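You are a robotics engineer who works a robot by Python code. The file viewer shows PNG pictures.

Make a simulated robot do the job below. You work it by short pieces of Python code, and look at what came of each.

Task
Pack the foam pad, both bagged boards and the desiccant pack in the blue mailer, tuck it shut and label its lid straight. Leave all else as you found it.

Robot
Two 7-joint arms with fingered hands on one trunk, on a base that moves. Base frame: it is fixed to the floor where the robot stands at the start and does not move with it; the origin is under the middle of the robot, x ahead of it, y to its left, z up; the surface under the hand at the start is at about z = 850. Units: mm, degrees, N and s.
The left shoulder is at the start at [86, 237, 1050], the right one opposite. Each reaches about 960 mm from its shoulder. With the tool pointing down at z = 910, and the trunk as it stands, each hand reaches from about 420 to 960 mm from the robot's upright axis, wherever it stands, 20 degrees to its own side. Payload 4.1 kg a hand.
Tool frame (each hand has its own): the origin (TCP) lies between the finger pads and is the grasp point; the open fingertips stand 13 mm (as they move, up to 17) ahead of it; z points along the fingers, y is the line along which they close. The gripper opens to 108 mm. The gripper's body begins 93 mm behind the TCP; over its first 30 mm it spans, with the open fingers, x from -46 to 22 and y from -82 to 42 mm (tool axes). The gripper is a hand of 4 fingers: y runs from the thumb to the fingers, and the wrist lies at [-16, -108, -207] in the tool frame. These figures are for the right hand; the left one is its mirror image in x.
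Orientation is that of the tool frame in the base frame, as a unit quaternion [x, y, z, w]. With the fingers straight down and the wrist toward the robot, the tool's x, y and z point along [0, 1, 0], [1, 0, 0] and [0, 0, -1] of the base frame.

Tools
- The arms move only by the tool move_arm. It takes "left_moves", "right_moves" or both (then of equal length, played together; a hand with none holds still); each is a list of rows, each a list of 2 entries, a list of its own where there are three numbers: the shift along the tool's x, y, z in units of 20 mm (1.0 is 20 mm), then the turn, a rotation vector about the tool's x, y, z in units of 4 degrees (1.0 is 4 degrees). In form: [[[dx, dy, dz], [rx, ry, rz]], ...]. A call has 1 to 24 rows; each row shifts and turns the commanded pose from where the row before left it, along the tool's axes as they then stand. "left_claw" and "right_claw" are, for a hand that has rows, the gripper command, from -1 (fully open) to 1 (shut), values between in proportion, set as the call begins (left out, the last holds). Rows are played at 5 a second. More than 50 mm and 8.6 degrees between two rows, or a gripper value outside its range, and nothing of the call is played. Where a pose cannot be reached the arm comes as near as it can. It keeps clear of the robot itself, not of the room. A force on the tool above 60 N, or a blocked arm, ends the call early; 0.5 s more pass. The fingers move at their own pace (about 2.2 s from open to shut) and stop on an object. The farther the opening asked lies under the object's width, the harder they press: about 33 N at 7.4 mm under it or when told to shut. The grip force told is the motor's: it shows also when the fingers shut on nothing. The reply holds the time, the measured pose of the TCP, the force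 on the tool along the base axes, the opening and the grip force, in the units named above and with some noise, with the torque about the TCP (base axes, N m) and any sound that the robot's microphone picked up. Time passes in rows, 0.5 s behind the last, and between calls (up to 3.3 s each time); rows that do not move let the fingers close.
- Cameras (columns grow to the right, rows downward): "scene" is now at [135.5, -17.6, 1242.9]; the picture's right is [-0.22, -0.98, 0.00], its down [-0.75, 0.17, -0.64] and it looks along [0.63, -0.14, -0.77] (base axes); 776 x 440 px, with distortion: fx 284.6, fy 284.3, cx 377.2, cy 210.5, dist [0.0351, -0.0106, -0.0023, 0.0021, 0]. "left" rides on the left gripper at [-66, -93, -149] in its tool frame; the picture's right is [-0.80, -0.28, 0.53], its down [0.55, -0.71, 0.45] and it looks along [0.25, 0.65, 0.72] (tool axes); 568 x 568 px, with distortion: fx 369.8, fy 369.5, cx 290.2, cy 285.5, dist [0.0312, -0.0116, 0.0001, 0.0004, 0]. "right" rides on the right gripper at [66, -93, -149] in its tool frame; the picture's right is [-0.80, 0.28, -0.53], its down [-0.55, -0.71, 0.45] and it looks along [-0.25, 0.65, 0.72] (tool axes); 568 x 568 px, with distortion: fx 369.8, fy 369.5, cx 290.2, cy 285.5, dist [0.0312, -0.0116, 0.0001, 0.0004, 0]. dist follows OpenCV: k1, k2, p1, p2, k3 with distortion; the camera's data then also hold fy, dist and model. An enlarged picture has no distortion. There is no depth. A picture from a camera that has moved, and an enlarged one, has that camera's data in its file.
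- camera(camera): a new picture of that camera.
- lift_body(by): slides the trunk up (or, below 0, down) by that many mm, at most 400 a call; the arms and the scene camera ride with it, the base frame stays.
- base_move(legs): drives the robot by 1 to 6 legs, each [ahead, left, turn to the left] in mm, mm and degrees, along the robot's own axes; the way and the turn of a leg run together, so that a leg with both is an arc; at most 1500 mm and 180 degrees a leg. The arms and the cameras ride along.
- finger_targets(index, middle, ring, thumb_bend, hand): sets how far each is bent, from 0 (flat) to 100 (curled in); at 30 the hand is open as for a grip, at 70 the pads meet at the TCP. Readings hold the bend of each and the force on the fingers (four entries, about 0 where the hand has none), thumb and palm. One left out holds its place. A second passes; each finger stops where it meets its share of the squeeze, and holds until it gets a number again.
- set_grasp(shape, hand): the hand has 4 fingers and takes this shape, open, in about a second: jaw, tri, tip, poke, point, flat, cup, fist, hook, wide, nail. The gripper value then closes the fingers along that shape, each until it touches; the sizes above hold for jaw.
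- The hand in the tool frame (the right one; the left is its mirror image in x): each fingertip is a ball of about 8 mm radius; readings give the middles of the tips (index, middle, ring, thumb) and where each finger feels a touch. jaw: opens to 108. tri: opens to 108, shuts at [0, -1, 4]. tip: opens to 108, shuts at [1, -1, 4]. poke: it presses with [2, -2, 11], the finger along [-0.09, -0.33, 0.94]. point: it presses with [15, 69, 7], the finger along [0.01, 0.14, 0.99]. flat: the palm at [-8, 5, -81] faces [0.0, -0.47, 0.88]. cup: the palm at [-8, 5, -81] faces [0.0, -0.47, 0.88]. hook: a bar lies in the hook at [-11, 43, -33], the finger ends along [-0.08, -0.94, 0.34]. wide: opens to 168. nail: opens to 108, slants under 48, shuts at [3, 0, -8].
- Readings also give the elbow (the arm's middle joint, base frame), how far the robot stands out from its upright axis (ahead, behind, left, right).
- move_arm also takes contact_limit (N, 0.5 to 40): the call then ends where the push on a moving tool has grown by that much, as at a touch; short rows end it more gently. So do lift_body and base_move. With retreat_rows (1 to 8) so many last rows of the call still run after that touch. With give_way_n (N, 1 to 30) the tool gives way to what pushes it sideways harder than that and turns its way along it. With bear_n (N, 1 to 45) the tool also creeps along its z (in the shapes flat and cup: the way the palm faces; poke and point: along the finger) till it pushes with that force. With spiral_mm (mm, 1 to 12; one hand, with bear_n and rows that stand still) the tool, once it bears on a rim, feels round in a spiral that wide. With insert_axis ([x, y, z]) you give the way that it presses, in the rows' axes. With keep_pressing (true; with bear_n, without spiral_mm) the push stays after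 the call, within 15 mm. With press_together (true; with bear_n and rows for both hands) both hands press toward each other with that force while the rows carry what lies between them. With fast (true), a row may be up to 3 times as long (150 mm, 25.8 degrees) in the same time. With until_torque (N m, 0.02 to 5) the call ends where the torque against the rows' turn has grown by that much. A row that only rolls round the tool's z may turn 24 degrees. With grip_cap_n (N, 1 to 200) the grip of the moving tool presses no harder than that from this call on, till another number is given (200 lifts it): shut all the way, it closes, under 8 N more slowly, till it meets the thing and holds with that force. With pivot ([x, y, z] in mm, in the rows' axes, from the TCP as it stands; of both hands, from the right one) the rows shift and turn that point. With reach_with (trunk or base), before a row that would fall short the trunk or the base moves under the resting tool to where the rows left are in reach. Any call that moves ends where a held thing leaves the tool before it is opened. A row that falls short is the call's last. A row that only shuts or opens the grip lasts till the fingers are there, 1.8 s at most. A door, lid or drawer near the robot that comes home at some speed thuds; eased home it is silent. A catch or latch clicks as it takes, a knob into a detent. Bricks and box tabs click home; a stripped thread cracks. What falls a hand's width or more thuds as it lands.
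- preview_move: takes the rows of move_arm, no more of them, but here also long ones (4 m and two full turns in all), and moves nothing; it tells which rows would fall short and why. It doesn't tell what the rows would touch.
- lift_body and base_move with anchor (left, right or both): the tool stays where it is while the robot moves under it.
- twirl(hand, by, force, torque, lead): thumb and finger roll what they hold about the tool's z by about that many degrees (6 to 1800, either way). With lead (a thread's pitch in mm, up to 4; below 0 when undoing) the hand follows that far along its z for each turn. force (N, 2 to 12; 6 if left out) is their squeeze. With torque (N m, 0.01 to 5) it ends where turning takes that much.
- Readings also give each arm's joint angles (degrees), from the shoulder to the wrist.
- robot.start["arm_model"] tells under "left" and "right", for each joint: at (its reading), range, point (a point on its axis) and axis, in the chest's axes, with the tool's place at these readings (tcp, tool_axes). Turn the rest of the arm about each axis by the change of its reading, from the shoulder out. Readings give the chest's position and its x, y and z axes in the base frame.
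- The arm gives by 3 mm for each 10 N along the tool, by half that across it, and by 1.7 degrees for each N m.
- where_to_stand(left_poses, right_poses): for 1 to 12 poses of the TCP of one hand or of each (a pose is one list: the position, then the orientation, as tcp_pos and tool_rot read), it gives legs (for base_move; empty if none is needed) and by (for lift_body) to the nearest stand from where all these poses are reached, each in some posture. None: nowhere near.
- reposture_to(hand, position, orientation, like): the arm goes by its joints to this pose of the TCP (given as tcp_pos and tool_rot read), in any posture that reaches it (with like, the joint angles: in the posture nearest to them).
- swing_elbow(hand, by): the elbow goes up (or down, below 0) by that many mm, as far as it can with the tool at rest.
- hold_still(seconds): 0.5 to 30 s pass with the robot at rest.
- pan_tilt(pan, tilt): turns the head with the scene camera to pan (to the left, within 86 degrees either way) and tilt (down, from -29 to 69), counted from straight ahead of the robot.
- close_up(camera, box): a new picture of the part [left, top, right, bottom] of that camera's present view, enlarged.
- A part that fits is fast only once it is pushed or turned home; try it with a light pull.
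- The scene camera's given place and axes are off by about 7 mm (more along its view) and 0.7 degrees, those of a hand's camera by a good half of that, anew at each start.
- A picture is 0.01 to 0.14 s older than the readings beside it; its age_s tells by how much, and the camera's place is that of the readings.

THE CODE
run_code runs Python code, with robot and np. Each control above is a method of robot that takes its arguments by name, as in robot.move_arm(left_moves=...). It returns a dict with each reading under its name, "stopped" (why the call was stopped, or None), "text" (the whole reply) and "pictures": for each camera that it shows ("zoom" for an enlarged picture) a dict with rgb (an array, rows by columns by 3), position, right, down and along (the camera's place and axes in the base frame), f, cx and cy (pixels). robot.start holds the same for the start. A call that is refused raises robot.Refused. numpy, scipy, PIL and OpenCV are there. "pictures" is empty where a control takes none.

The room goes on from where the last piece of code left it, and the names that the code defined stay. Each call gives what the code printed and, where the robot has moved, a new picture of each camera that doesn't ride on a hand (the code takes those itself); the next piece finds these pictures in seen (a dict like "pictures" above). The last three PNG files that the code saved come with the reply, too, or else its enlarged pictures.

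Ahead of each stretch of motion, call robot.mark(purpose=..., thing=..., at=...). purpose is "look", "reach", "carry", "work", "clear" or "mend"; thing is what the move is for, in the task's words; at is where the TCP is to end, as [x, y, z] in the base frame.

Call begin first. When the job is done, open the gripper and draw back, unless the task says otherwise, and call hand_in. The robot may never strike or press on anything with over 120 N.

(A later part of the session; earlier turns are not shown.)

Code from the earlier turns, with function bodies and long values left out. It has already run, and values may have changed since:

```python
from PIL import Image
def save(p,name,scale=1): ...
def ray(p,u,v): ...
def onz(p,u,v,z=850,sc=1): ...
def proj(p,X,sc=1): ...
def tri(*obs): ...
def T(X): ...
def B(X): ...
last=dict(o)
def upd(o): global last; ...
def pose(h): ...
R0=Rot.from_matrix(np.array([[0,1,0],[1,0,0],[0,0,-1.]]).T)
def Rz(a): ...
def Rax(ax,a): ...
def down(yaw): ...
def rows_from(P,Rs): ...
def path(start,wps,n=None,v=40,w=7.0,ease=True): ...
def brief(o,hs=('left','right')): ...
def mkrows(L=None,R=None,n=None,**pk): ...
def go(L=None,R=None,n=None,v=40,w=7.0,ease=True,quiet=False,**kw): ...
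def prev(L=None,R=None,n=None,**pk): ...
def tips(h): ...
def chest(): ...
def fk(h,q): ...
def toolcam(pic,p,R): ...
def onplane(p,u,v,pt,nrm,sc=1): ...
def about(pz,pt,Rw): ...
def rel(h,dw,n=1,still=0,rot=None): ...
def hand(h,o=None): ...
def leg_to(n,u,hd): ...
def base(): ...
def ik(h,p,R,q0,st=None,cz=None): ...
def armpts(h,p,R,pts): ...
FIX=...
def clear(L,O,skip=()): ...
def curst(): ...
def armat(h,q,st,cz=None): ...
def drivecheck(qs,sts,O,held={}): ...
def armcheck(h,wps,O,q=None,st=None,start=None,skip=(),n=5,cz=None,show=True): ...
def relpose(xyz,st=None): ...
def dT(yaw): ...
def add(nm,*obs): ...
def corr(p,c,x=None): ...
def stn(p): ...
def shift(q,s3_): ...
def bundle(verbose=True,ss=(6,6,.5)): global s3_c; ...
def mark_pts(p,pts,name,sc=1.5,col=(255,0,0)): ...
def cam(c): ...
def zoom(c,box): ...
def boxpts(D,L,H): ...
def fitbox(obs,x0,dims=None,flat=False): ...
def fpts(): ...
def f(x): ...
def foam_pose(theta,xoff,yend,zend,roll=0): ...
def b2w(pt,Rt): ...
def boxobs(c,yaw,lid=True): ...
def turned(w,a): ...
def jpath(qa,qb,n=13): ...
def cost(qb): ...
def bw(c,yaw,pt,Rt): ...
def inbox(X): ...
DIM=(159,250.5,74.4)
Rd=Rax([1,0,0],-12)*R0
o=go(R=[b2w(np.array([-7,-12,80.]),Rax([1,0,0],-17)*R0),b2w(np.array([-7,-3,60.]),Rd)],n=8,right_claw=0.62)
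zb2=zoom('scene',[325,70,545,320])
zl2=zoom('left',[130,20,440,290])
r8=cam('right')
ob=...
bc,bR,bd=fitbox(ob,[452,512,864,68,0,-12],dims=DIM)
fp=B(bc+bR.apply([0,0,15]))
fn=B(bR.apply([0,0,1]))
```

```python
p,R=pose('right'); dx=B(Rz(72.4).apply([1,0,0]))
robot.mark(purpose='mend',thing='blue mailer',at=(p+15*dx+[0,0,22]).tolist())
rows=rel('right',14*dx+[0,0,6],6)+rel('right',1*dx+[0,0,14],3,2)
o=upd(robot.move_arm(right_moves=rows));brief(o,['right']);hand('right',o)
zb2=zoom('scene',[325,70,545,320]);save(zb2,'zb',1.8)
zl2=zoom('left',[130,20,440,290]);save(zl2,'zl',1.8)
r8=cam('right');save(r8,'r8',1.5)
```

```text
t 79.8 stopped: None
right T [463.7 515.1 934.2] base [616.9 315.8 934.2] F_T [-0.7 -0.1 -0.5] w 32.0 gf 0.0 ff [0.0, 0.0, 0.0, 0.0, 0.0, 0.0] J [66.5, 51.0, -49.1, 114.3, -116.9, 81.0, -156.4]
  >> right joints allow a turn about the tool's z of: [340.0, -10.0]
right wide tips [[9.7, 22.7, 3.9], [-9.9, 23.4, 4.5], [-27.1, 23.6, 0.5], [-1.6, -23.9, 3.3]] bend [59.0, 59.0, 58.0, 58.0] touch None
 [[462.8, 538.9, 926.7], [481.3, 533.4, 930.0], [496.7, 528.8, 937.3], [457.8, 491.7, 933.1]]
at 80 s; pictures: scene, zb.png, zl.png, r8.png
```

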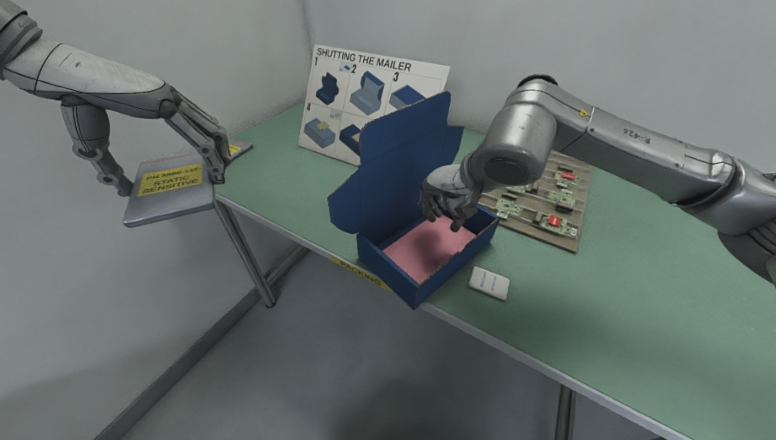

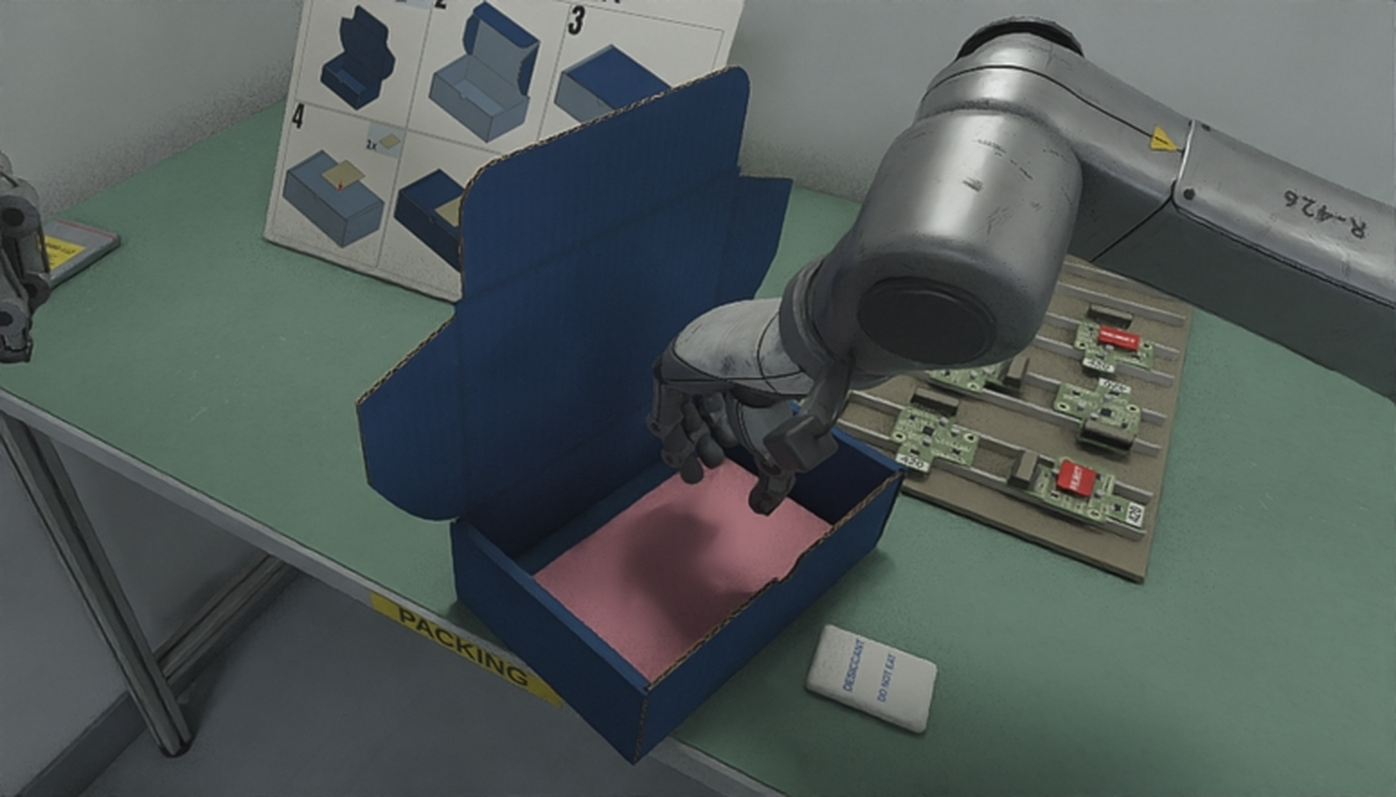

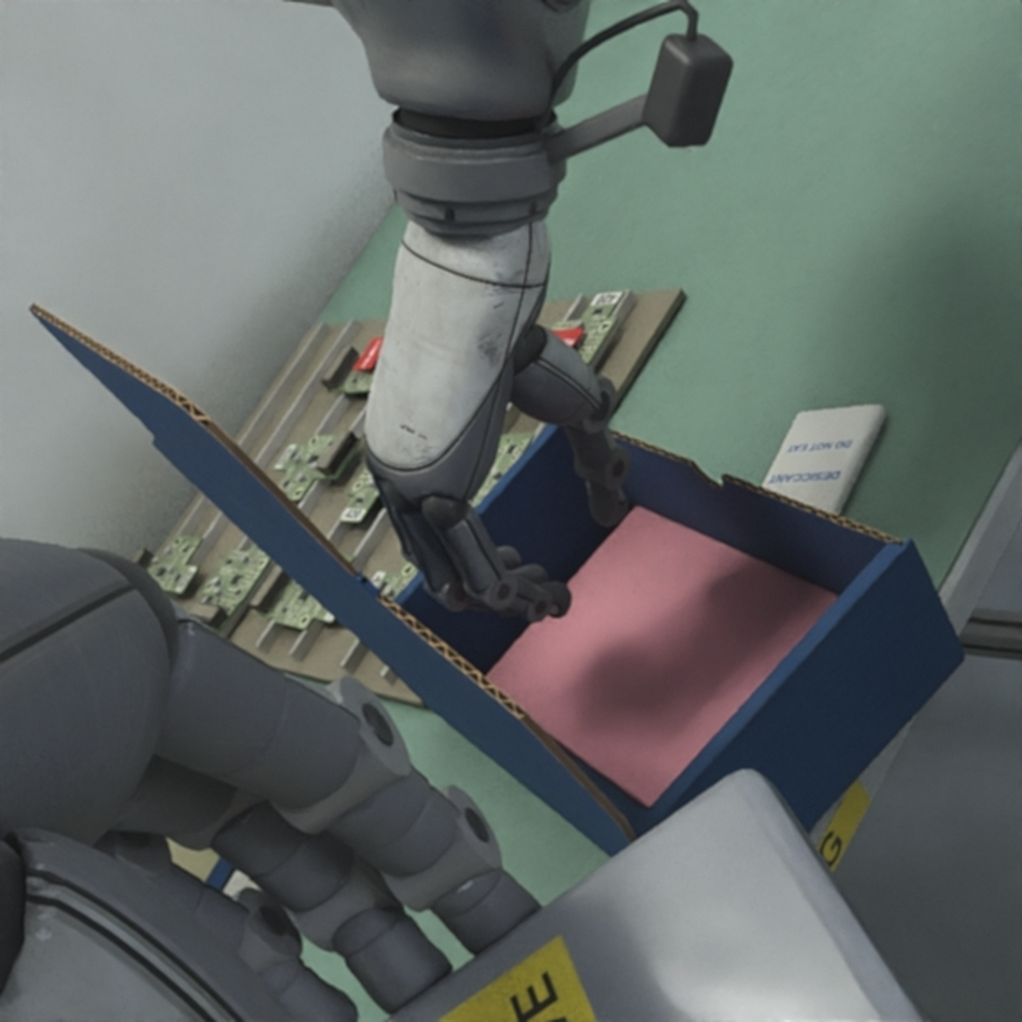

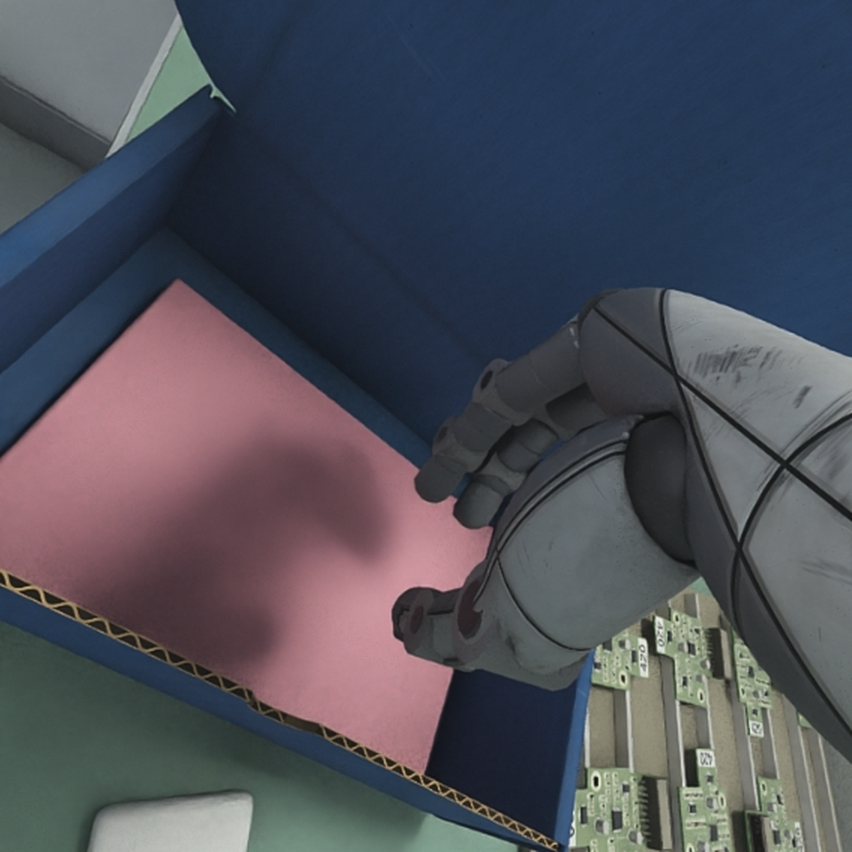

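```python
ob=[('FLt',zb2,644,692,1.8),('FRt',zb2,904,470,1.8),('BLt',zb2,449,524,1.8),('FLb',zb2,635,764,1.8),('BLb',zb2,457,596,1.8),('FRb',zb2,878,548,1.8),
    ('FLt',zl2,909,540,1.8),('FLb',zl2,964,655,1.8),('BLi',r8,166,226,1.5),('BLt',r8,210,85,1.5)]
bc,bR,bd=fitbox(ob,[447,530,850,72,0,0],dims=DIM,flat=True)
print([inbox(x).round(1).tolist() for x in tips('right')], inbox(pose('right')[0]))
Rd=Rax([1,0,0],-8)*R0
robot.mark(purpose='work',thing='foam pad',at=b2w(np.array([8,0,28.]),Rd)[0].tolist())
o=go(R=[b2w(np.array([-6,-4,38.]),Rd)],v=15)
o=upd(robot.move_arm(right_moves=rel('right',[0,0,-14],7),contact_limit=1.2));brief(o,['right']);hand('right',o)
print([inbox(x).round(1).tolist() for x in tips('right')], inbox(pose('right')[0]))
zl2=zoom('left',[200,100,440,290]);save(zl2,'zl',1.5)
```

```text
fit [447.9 533.9 850.   72.3   0.    0. ] rms mm 1.9
[[9.3, -12.6, 76.2], [9.7, -32.0, 79.5], [10.0, -48.1, 86.8], [-37.2, -22.2, 82.6]] [-13.1 -20.7  83.7]
t 81.3 stopped: None
right T [448.8 526.3 889. ] base [607.  331.6 889. ] F_T [ 0.1 -0.8  0.2] w 32.0 gf 0.0 ff [0.0, 0.0, 0.0, 0.0, 0.1, 0.0] J [60.1, 50.2, -50.0, 115.7, -121.5, 73.0, -155.6]
  >> right joints allow a turn about the tool's z of: [330.0, -10.0]
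t 83.1 stopped: stopped in row 7 (right hand): the force on the tool changed by as much as was asked; the commanded pose now lies on the row's line, as far along as the tool got
right T [449.6 527.9 879.4] base [608.3 332.8 879.4] F_T [-0.7  0.8  1. ] w 30.9 gf 0.1 ff [1.3, 0.1, 0.1, 0.0, 0.1, 0.1] J [59.3, 50.0, -50.6, 115.4, -122.4, 72.1, -155.6]
  >> right joints allow a turn about the tool's z of: [330.0, -10.0]
  >> stopped in row 7 (right hand): the force on the tool changed by as much as was asked; the commanded pose now lies on the row's line, as far along as the tool got
right wide tips [[9.1, 23.3, 4.4], [-9.9, 23.4, 4.5], [-27.1, 23.6, 0.5], [-1.6, -23.9, 3.3]] bend [58.0, 59.0, 58.0, 58.0] touch [[12.6, 23.6, 13.1], None, None, None]
 [[448.7, 552.7, 873.8], [466.7, 546.9, 876.3], [482.4, 542.1, 882.6], [444.1, 504.5, 876.4]]
[[18.1, 4.9, 23.3], [18.1, -13.9, 25.8], [18.3, -30.4, 32.1], [-29.1, -5.3, 25.9]] [-5.2 -3.4 28.9]
at 83 s; pictures: scene, zl.png
```

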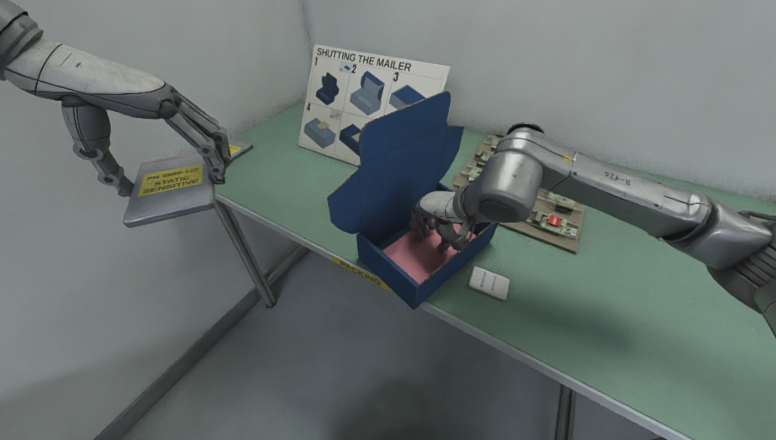

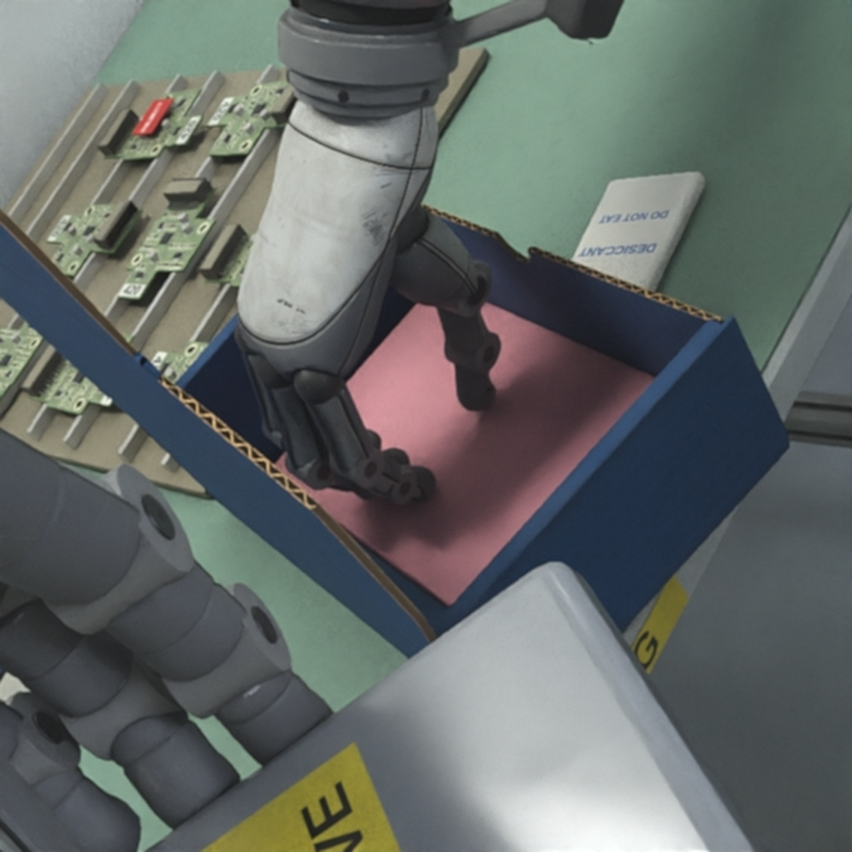

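```python
r8a=cam('right')
dx=B(bR.apply([1,0,0]))
o=upd(robot.move_arm(right_moves=rel('right',15*dx+[0,0,-0.3],5)));brief(o,['right']);hand('right',o)
zl3=zoom('left',[200,100,440,290]);save(zl3,'zl',1.5)
r8=cam('right')
im=Image.new('RGB',(1136,568));im.paste(Image.fromarray(r8a['rgb']),(0,0));im.paste(Image.fromarray(r8['rgb']),(568,0));im.save('cmp.png')
```

```text
t 84.6 stopped: None
right T [453.  542.4 879.3] base [616.7 345.1 879.3] F_T [-1.2 -0.6  4.1] w 31.7 gf 0.1 ff [3.1, 0.0, 0.1, 0.0, 0.1, 0.0] J [60.3, 48.1, -51.2, 113.1, -122.8, 72.1, -156.0]
  >> right joints allow a turn about the tool's z of: [330.0, -10.0]
right wide tips [[8.1, 22.6, 3.9], [-9.9, 23.4, 4.5], [-27.1, 23.6, 0.5], [-1.6, -23.9, 3.3]] bend [59.0, 59.0, 58.0, 58.0] touch [[12.9, 24.2, 13.4], None, None, None]
 [[452.8, 566.2, 874.3], [470.1, 561.4, 876.1], [485.9, 556.5, 882.4], [447.6, 519.0, 876.3]]
at 85 s; pictures: scene, zl.png, cmp.png
```

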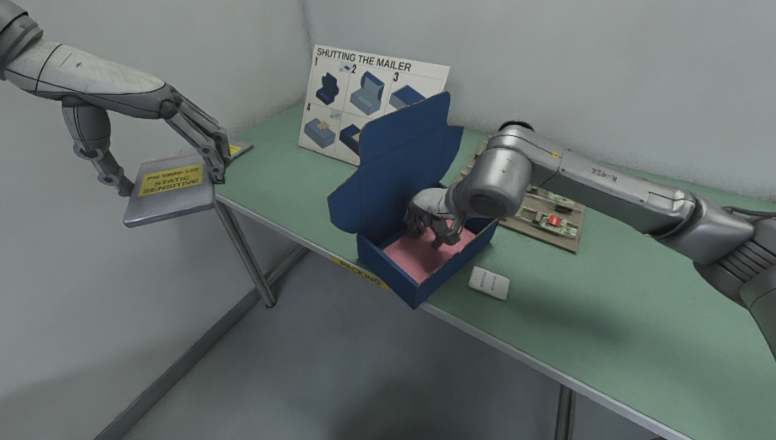

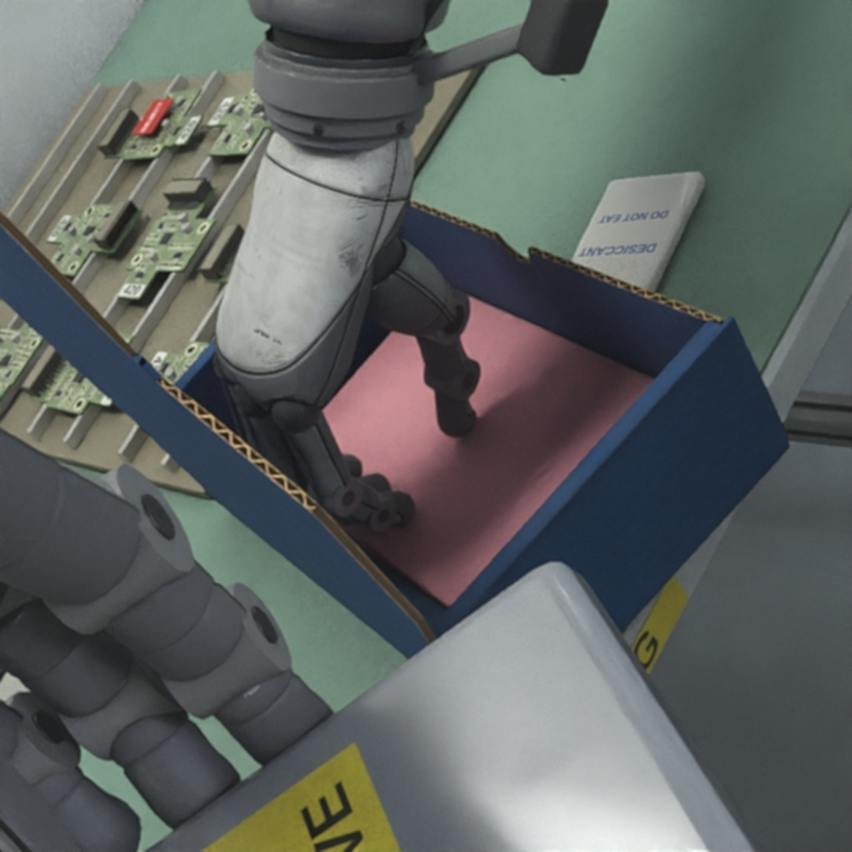

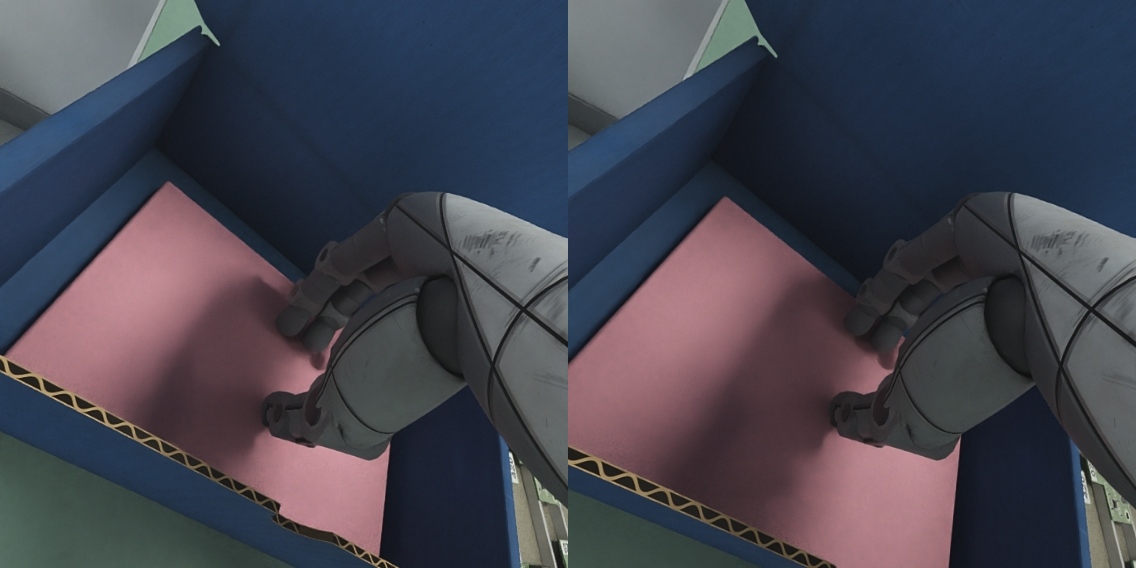

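```python
o=go(R=[b2w(np.array([11,2,41.]),Rax([1,0,0],-5)*R0)],n=2,ease=False,quiet=True)
o=upd(robot.finger_targets(hand='right',thumb_bend=22)); hand('right',o)
o=upd(robot.finger_targets(hand='right',index=95,middle=95,ring=95)); brief(o,['right']);hand('right',o)
print([inbox(x).round(1).tolist() for x in tips('right')], inbox(pose('right')[0]))
zl3=zoom('left',[200,100,440,290]);save(zl3,'zl',1.5)
r8=cam('right');save(r8,'r8',1.5)
```

```text
right fingers tips [[8.6, 23.5, 3.4], [-9.9, 23.4, 4.5], [-27.1, 23.6, 0.5], [-8.1, -66.4, 0.0]] bend [58.0, 59.0, 58.0, 31.0] touch None
 [[449.4, 569.7, 886.2], [467.0, 564.0, 886.9], [483.0, 559.2, 892.6], [437.8, 479.1, 891.1]]
t 88.2 stopped: None
right T [450.2 544.8 890.4] base [614.9 348.4 890.4] F_T [ 0.6 -0.2  0.7] w 51.4 gf 0.1 ff [0.0, 0.0, 0.0, 0.0, 0.0, 0.0] J [60.8, 48.4, -50.1, 112.4, -119.6, 71.6, -156.8]
right fingers tips [[6.2, -4.0, -6.1], [-11.4, -2.8, -9.0], [-28.2, -1.8, -9.6], [-8.3, -67.7, -1.7]] bend [76.0, 76.0, 75.0, 32.0] touch None
 [[442.5, 543.1, 895.9], [459.3, 539.0, 900.5], [475.5, 534.9, 902.7], [437.4, 477.8, 892.8]]
[[7.1, 7.9, 45.4], [8.3, -9.3, 50.0], [9.3, -26.0, 52.2], [-56.6, -7.1, 42.3]] [11.1  1.2 39.9]
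at 88 s; pictures: scene, zl.png, r8.png
```

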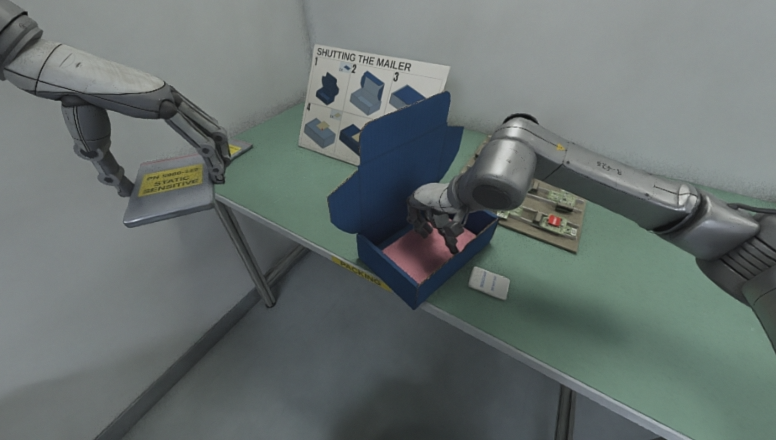

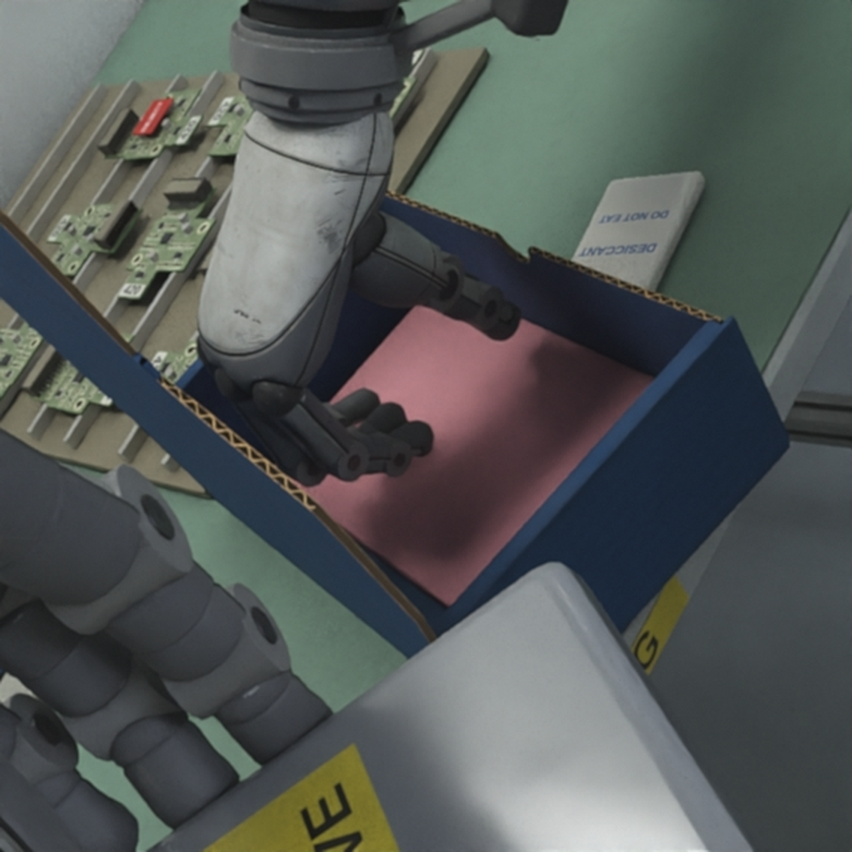

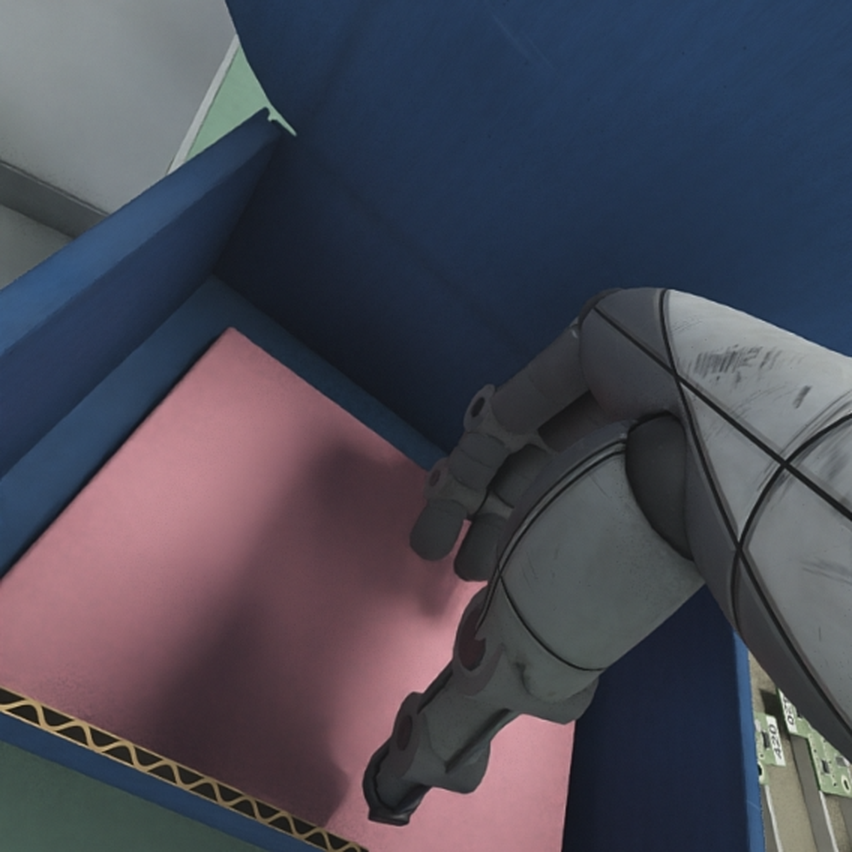

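```python
o=go(R=[b2w(np.array([9,5,27.]),Rax([1,0,0],-1)*R0)],n=3,ease=False,quiet=True);hand('right',o)
o=upd(robot.move_arm(right_moves=rel('right',[0,0,-9],6),contact_limit=1.0));brief(o,['right']);hand('right',o)
print([inbox(x).round(1).tolist() for x in tips('right')], inbox(pose('right')[0]))
```

```text
right fingers tips [[4.2, -16.3, -17.8], [-10.6, -19.8, -30.2], [-26.1, -22.2, -29.6], [-8.3, -67.7, -1.7]] bend [81.0, 86.0, 84.0, 22.0] touch None
 [[437.0, 529.5, 896.3], [449.8, 521.7, 908.9], [463.8, 514.6, 908.6], [433.3, 476.6, 880.5]]
t 91.2 stopped: stopped in row 6 (right hand): the force on the tool changed by as much as was asked; the commanded pose now lies on the row's line, as far along as the tool got
right T [447.2 543.1 873.5] base [611.5 347.8 873.5] F_T [-0.1 -2.1  2.4] w 43.3 gf 1.3 ff [0.0, 0.0, 0.0, 0.0, 2.4, 0.0] J [57.9, 48.5, -50.0, 110.5, -117.2, 68.4, -158.0]
  >> right joints allow a turn about the tool's z of: [330.0, -10.0]
  >> stopped in row 6 (right hand): the force on the tool changed by as much as was asked; the commanded pose now lies on the row's line, as far along as the tool got
right fingers tips [[4.3, -19.8, -33.9], [-11.4, -16.9, -45.3], [-25.2, -20.8, -48.0], [-8.3, -63.9, 1.3]] bend [87.0, 92.0, 91.0, 17.0] touch [None, None, None, [-8.0, -63.9, 8.6]]
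 [[436.6, 525.8, 907.4], [452.3, 523.9, 919.1], [464.3, 516.0, 922.0], [435.6, 479.7, 872.7]]
[[-11.1, 8.3, 56.9], [-8.1, -7.2, 68.6], [-12.0, -21.0, 71.5], [-55.4, -4.8, 22.2]] [ 8.5  3.5 23. ]
at 91 s; pictures: scene
```

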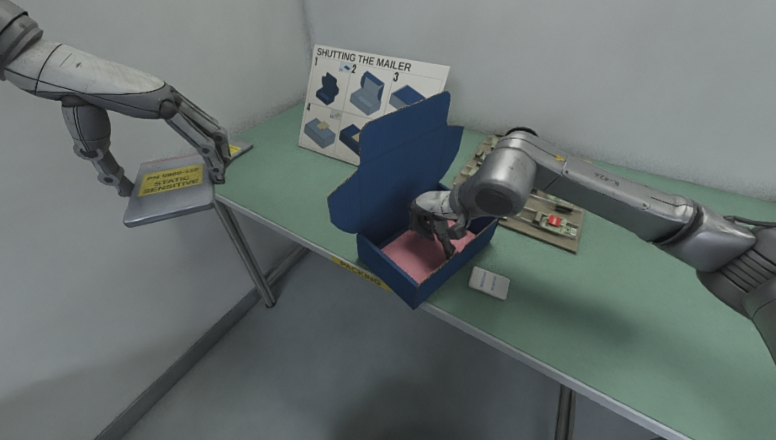

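```python
o=upd(robot.move_arm(right_moves=rel('right',13*dx+[0,0,0.2],5)));brief(o,['right']);hand('right',o)
zl3=zoom('left',[200,100,440,290]);save(zl3,'zl',1.5)
r8=cam('right');save(r8,'r8',1.5)
```

```text
t 92.7 stopped: None
right T [450.2 554.9 872. ] base [618.5 357.8 872. ] F_T [ 0.7 -1.5  3.9] w 48.4 gf 2.1 ff [0.0, 0.0, 0.1, 0.0, 3.4, 0.1] J [59.1, 46.8, -50.5, 108.3, -117.2, 68.8, -158.3]
  >> right joints allow a turn about the tool's z of: [330.0, -10.0]
right fingers tips [[4.0, -16.9, -44.2], [-11.2, -11.6, -53.8], [-26.3, -15.7, -58.7], [-6.8, -59.4, 2.1]] bend [91.0, 95.0, 95.0, 19.0] touch [None, None, None, [-7.2, -59.1, 8.4]]
 [[440.7, 540.7, 916.3], [456.7, 541.3, 926.1], [469.8, 532.8, 931.3], [438.4, 496.3, 870.7]]
at 93 s; pictures: scene, zl.png, r8.png
```

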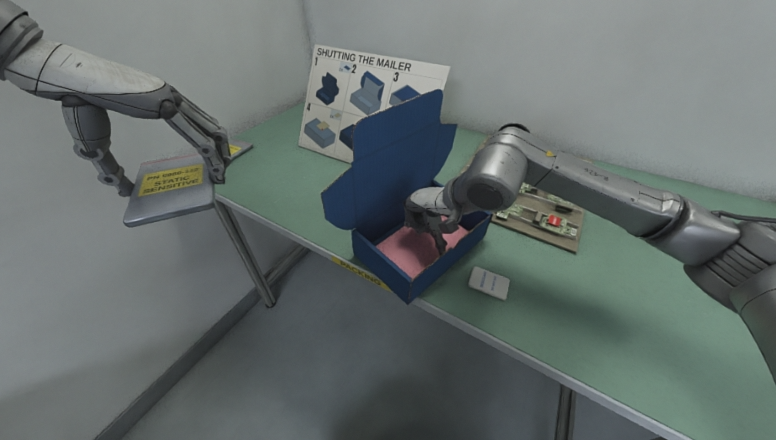

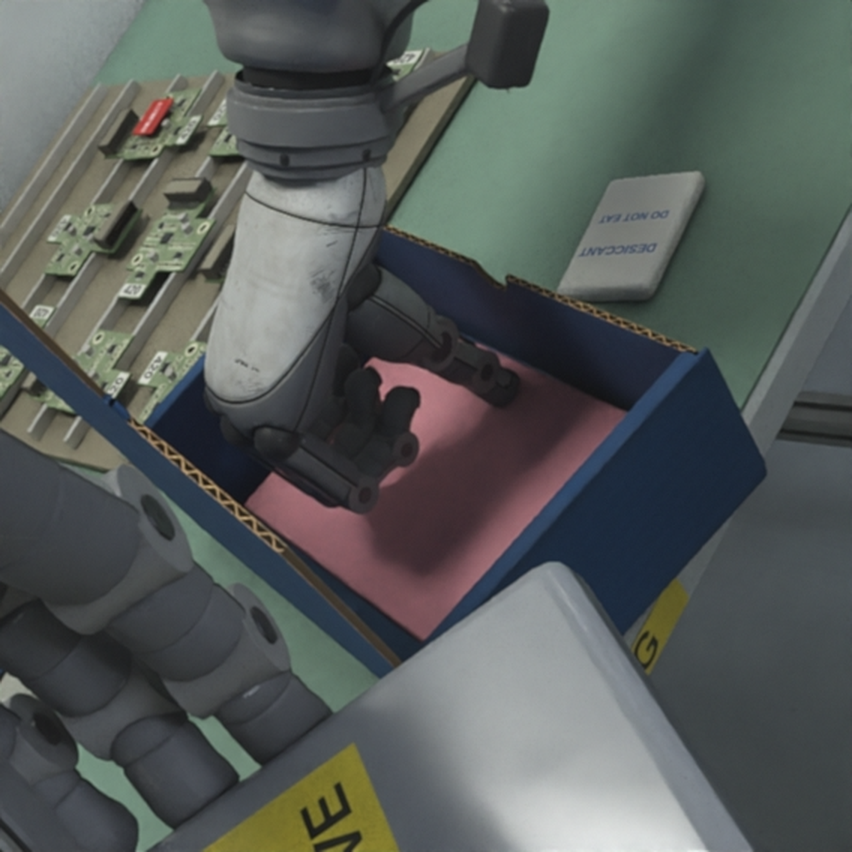

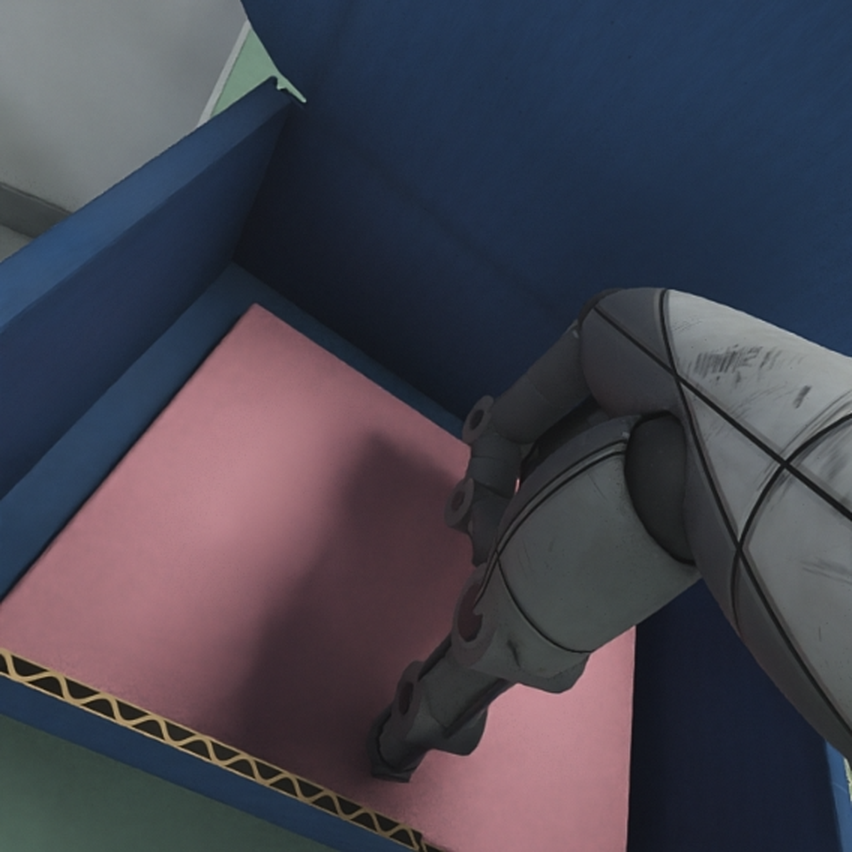

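```python
zb2=zoom('scene',[305,70,545,320]);save(zb2,'zb',1.8)
def drawbox(p,name,sc=1.8,extra=[]):
    P=boxpts(*bd); mark_pts(p,[B(bc+bR.apply(v)) for v in P.values()]+list(extra),name,sc)
ob=[('FLt',zl3,709,348,1.5),('FLb',zl3,767,470,1.5),('BLi',r8,233,261,1.5),('BLt',r8,273,77,1.5),('notch',zl3,497,284,1.5)]
bc,bR,bd=fitbox(ob,[452,550,850,72,0,0],dims=DIM,flat=True)
drawbox(zb2,'zb')
byaw=np.degrees(bR.as_rotvec()[2]); O=FIX+boxobs(bc,byaw)
RLb=Rz(180)*R0
a1=b2w(np.array([200,210,190.]),Rz(35)*RLb); a2=b2w(np.array([185,40,60.]),RLb); a3=b2w(np.array([162,5,26.]),RLb)
armcheck('left',[a1,a2,a3],O,skip=('table',))
prev(L=[a1,a2,a3])
print(inbox(pose('right')[0]))
```

```text
fit [451.5 550.2 850.   73.5   0.    0. ] rms mm 1.17
left T [ 307.   801.7 1040.5] q [  53.   56.  -13.  111.  112. -101.  -32.] err 0.0 elbow [   9.  955. 1052.] (39, 'fing', 'lid')
left T [465.7 739.  910.5] q [  66.   29.  -33.   72.   99. -111.  -77.] err 0.0 elbow [ 178.  841. 1035.] (15, 'fing', 'lid')
left T [492.7 707.  876.5] q [  67.   23.  -36.   66.   95. -107.  -80.] err 0.0 elbow [ 200.  810. 1027.] (-8, 'fing', 'lid')
14 rows: every row is in reach
left fingertips at the last pose, as now bent (base frame): [[678.0, 456.0, 871.0], [692.0, 443.0, 872.0], [707.0, 433.0, 876.0], [748.0, 522.0, 873.0]]
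[ 4.1  2.6 21.5]
at 93 s; pictures: scene, zb.png
```

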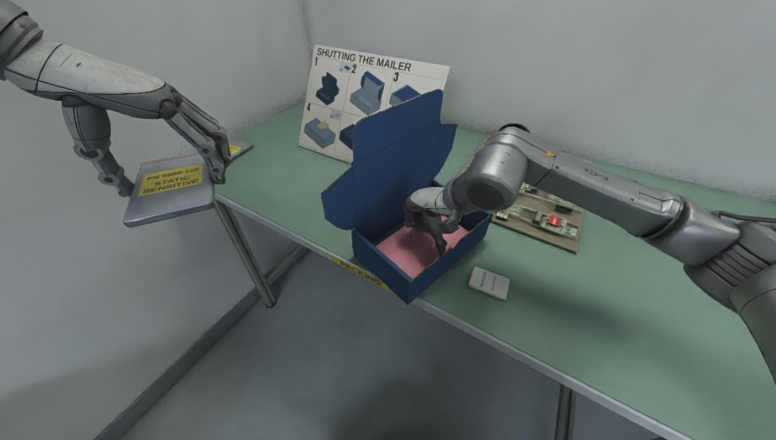

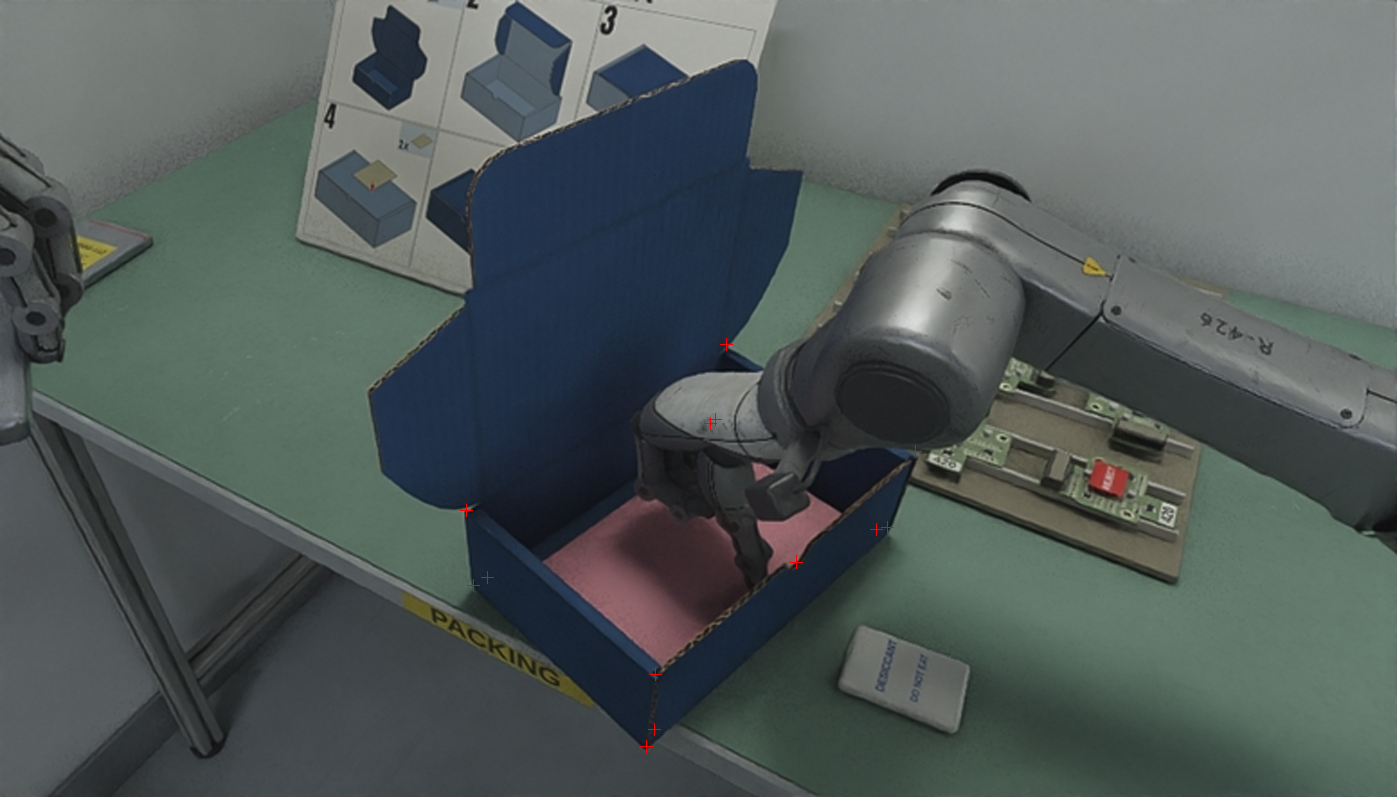

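```python
robot.mark(purpose='mend',thing='foam pad',at=b2w(np.array([138,5,26.]),RLb)[0].tolist())
o=go(L=[a1,a2,a3],v=34);print(T(last['left_elbow']))
dx=B(bR.apply([1,0,0]))
o=upd(robot.move_arm(left_moves=rel('left',-21*dx,7),contact_limit=1.5));brief(o);hand('left',o);hand('right',o)
print(inbox(pose('left')[0]))
l8=cam('left');save(l8,'l8',1.5)
r9=cam('right');save(r9,'r9',1.5)
```

```text
t 96.9 stopped: None
left T [490.8 707.2 875.3] base [710.8 485.6 875.3] F_T [ 0.9 -0.1 -0.2] w 81.3 gf 15.9 ff [7.5, 3.1, 2.7, 0.1, 13.4, 0.0] J [71.0, 29.1, -47.1, 67.7, 105.6, -99.6, -80.1]
  >> left joints allow a turn about the tool's z of: [100.0, -230.0]
[ 194.1  832.7 1059.3]
t 98.5 stopped: stopped in row 6 (left hand): the force on the tool changed by as much as was asked; the commanded pose now lies on the row's line, as far along as the tool got
left T [488.8 696.7 876. ] base [705.2 476.5 876. ] F_T [ 0.4 -0.2 -0.8] w 82.2 gf 16.4 ff [7.4, 3.3, 2.4, 0.0, 13.1, 0.0] J [70.5, 29.2, -47.0, 70.1, 105.6, -99.0, -78.2]
right T [450.5 554.8 873.6] base [618.8 357.6 873.6] F_T [-0.7 -1.1  2.1] w 57.6 gf 1.0 ff [0.0, 0.1, 0.1, 0.0, 2.2, 0.0] J [59.5, 46.9, -50.4, 108.6, -117.0, 69.3, -158.0]
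  >> left joints allow a turn about the tool's z of: [100.0, -230.0]
  >> stopped in row 6 (left hand): the force on the tool changed by as much as was asked; the commanded pose now lies on the row's line, as far along as the tool got
left jaw tips [[-9.5, 45.2, 4.3], [8.8, 46.4, 3.2], [27.2, 45.7, -0.1], [5.7, -50.7, 3.2]] bend [42.0, 42.0, 42.0, 38.0] touch [[-10.2, 40.0, 4.6], [8.6, 40.2, 4.3], [26.8, 39.9, 0.5], [5.3, -45.4, 2.9]]
 [[466.8, 656.1, 871.7], [484.0, 649.7, 872.8], [501.9, 645.2, 876.1], [508.7, 743.7, 872.8]]
right fingers tips [[5.5, -12.9, -53.4], [-11.2, -11.6, -53.8], [-25.2, -15.5, -58.8], [-6.9, -56.2, 2.8]] bend [95.0, 95.0, 95.0, 21.0] touch [None, None, None, [-6.8, -55.7, 10.1]]
 [[440.8, 545.2, 927.1], [457.0, 541.3, 927.7], [469.1, 533.4, 933.0], [439.8, 499.2, 871.7]]
[151.1   5.8  25.5]
at 99 s; pictures: scene, l8.png, r9.png
```

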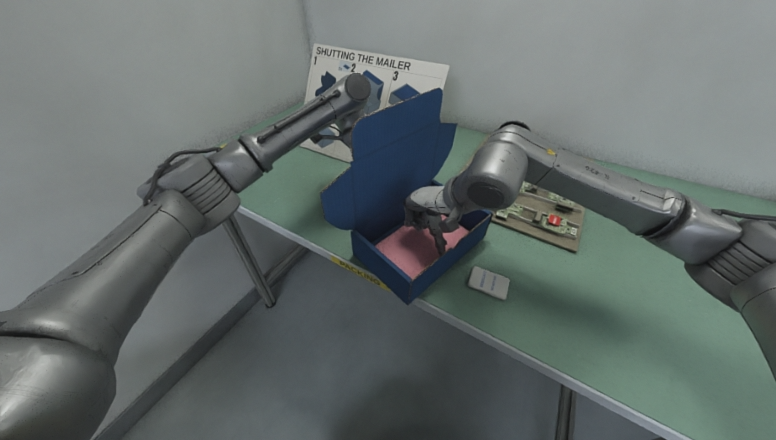

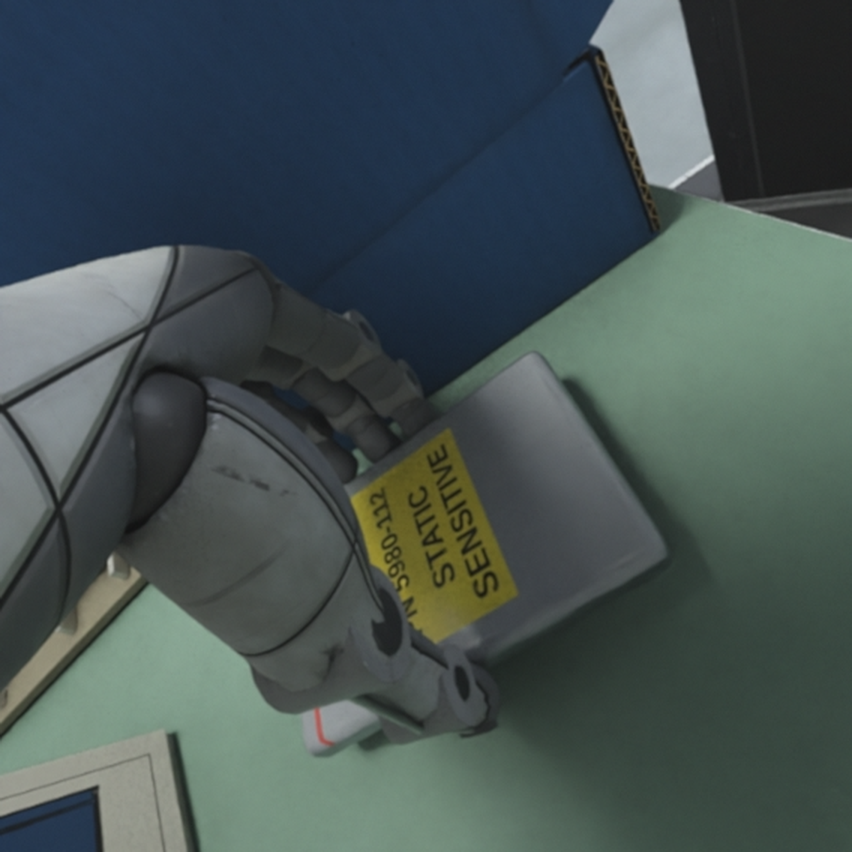

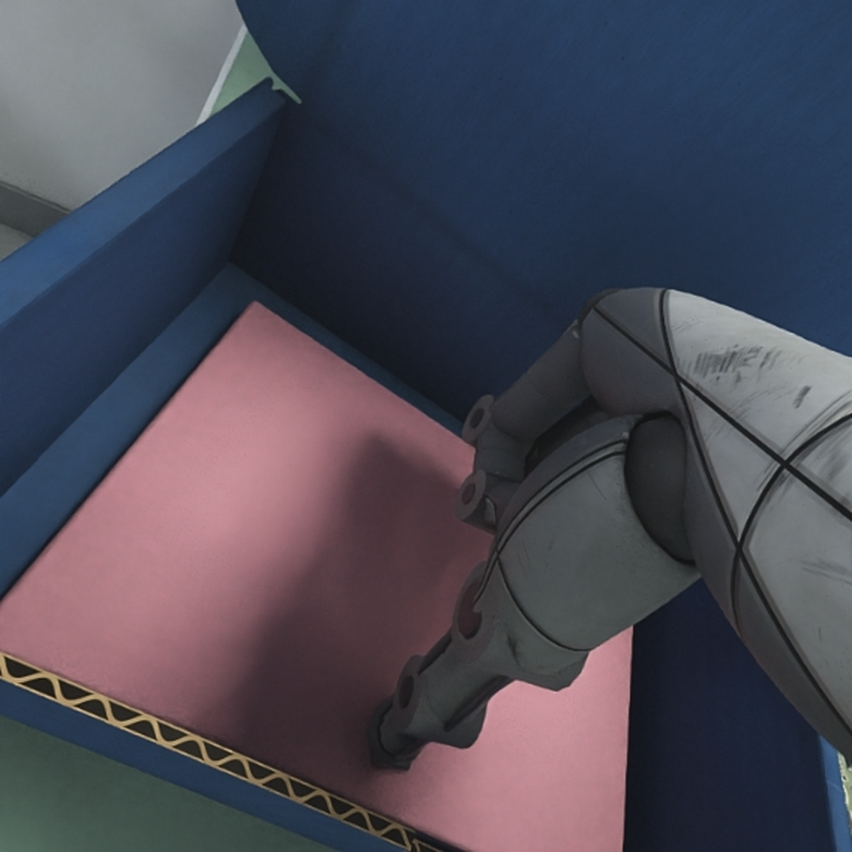

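```python
o=upd(robot.move_arm(left_moves=rel('left',-13*dx,6),right_moves=rel('right',[0,0,-0.8],1,5)));brief(o);hand('right',o)
r10=cam('right');save(r10,'r10',1.5)
zb2=zoom('scene',[335,190,505,310]);save(zb2,'zb',1.5)
```

```text
t 100.2 stopped: None
left T [486.3 687.4 875.4] base [699.5 468.7 875.4] F_T [ 0.8  3.7 -0.5] w 81.0 gf 15.7 ff [7.0, 7.9, 2.2, 0.1, 13.5, 0.0] J [69.8, 29.2, -46.9, 72.4, 105.7, -98.2, -76.3]
right T [450.4 553.9 873.5] base [618.4 356.8 873.5] F_T [-0.8 -1.6  4.3] w 57.6 gf 1.8 ff [0.0, 0.1, 0.0, 0.0, 3.5, 0.1] J [59.5, 46.9, -50.5, 108.6, -117.0, 69.3, -158.0]
  >> left joints allow a turn about the tool's z of: [100.0, -230.0]
  >> right joints allow a turn about the tool's z of: [330.0, -10.0]
right fingers tips [[5.5, -12.9, -53.4], [-11.2, -11.6, -53.8], [-25.2, -15.5, -58.8], [-7.6, -57.2, 3.1]] bend [95.0, 95.0, 95.0, 19.0] touch [None, None, None, [-7.1, -57.3, 9.9]]
 [[440.7, 544.4, 927.0], [457.0, 540.5, 927.6], [469.0, 532.6, 932.9], [440.1, 497.1, 871.4]]
at 100 s; pictures: scene, r10.png, zb.png
```

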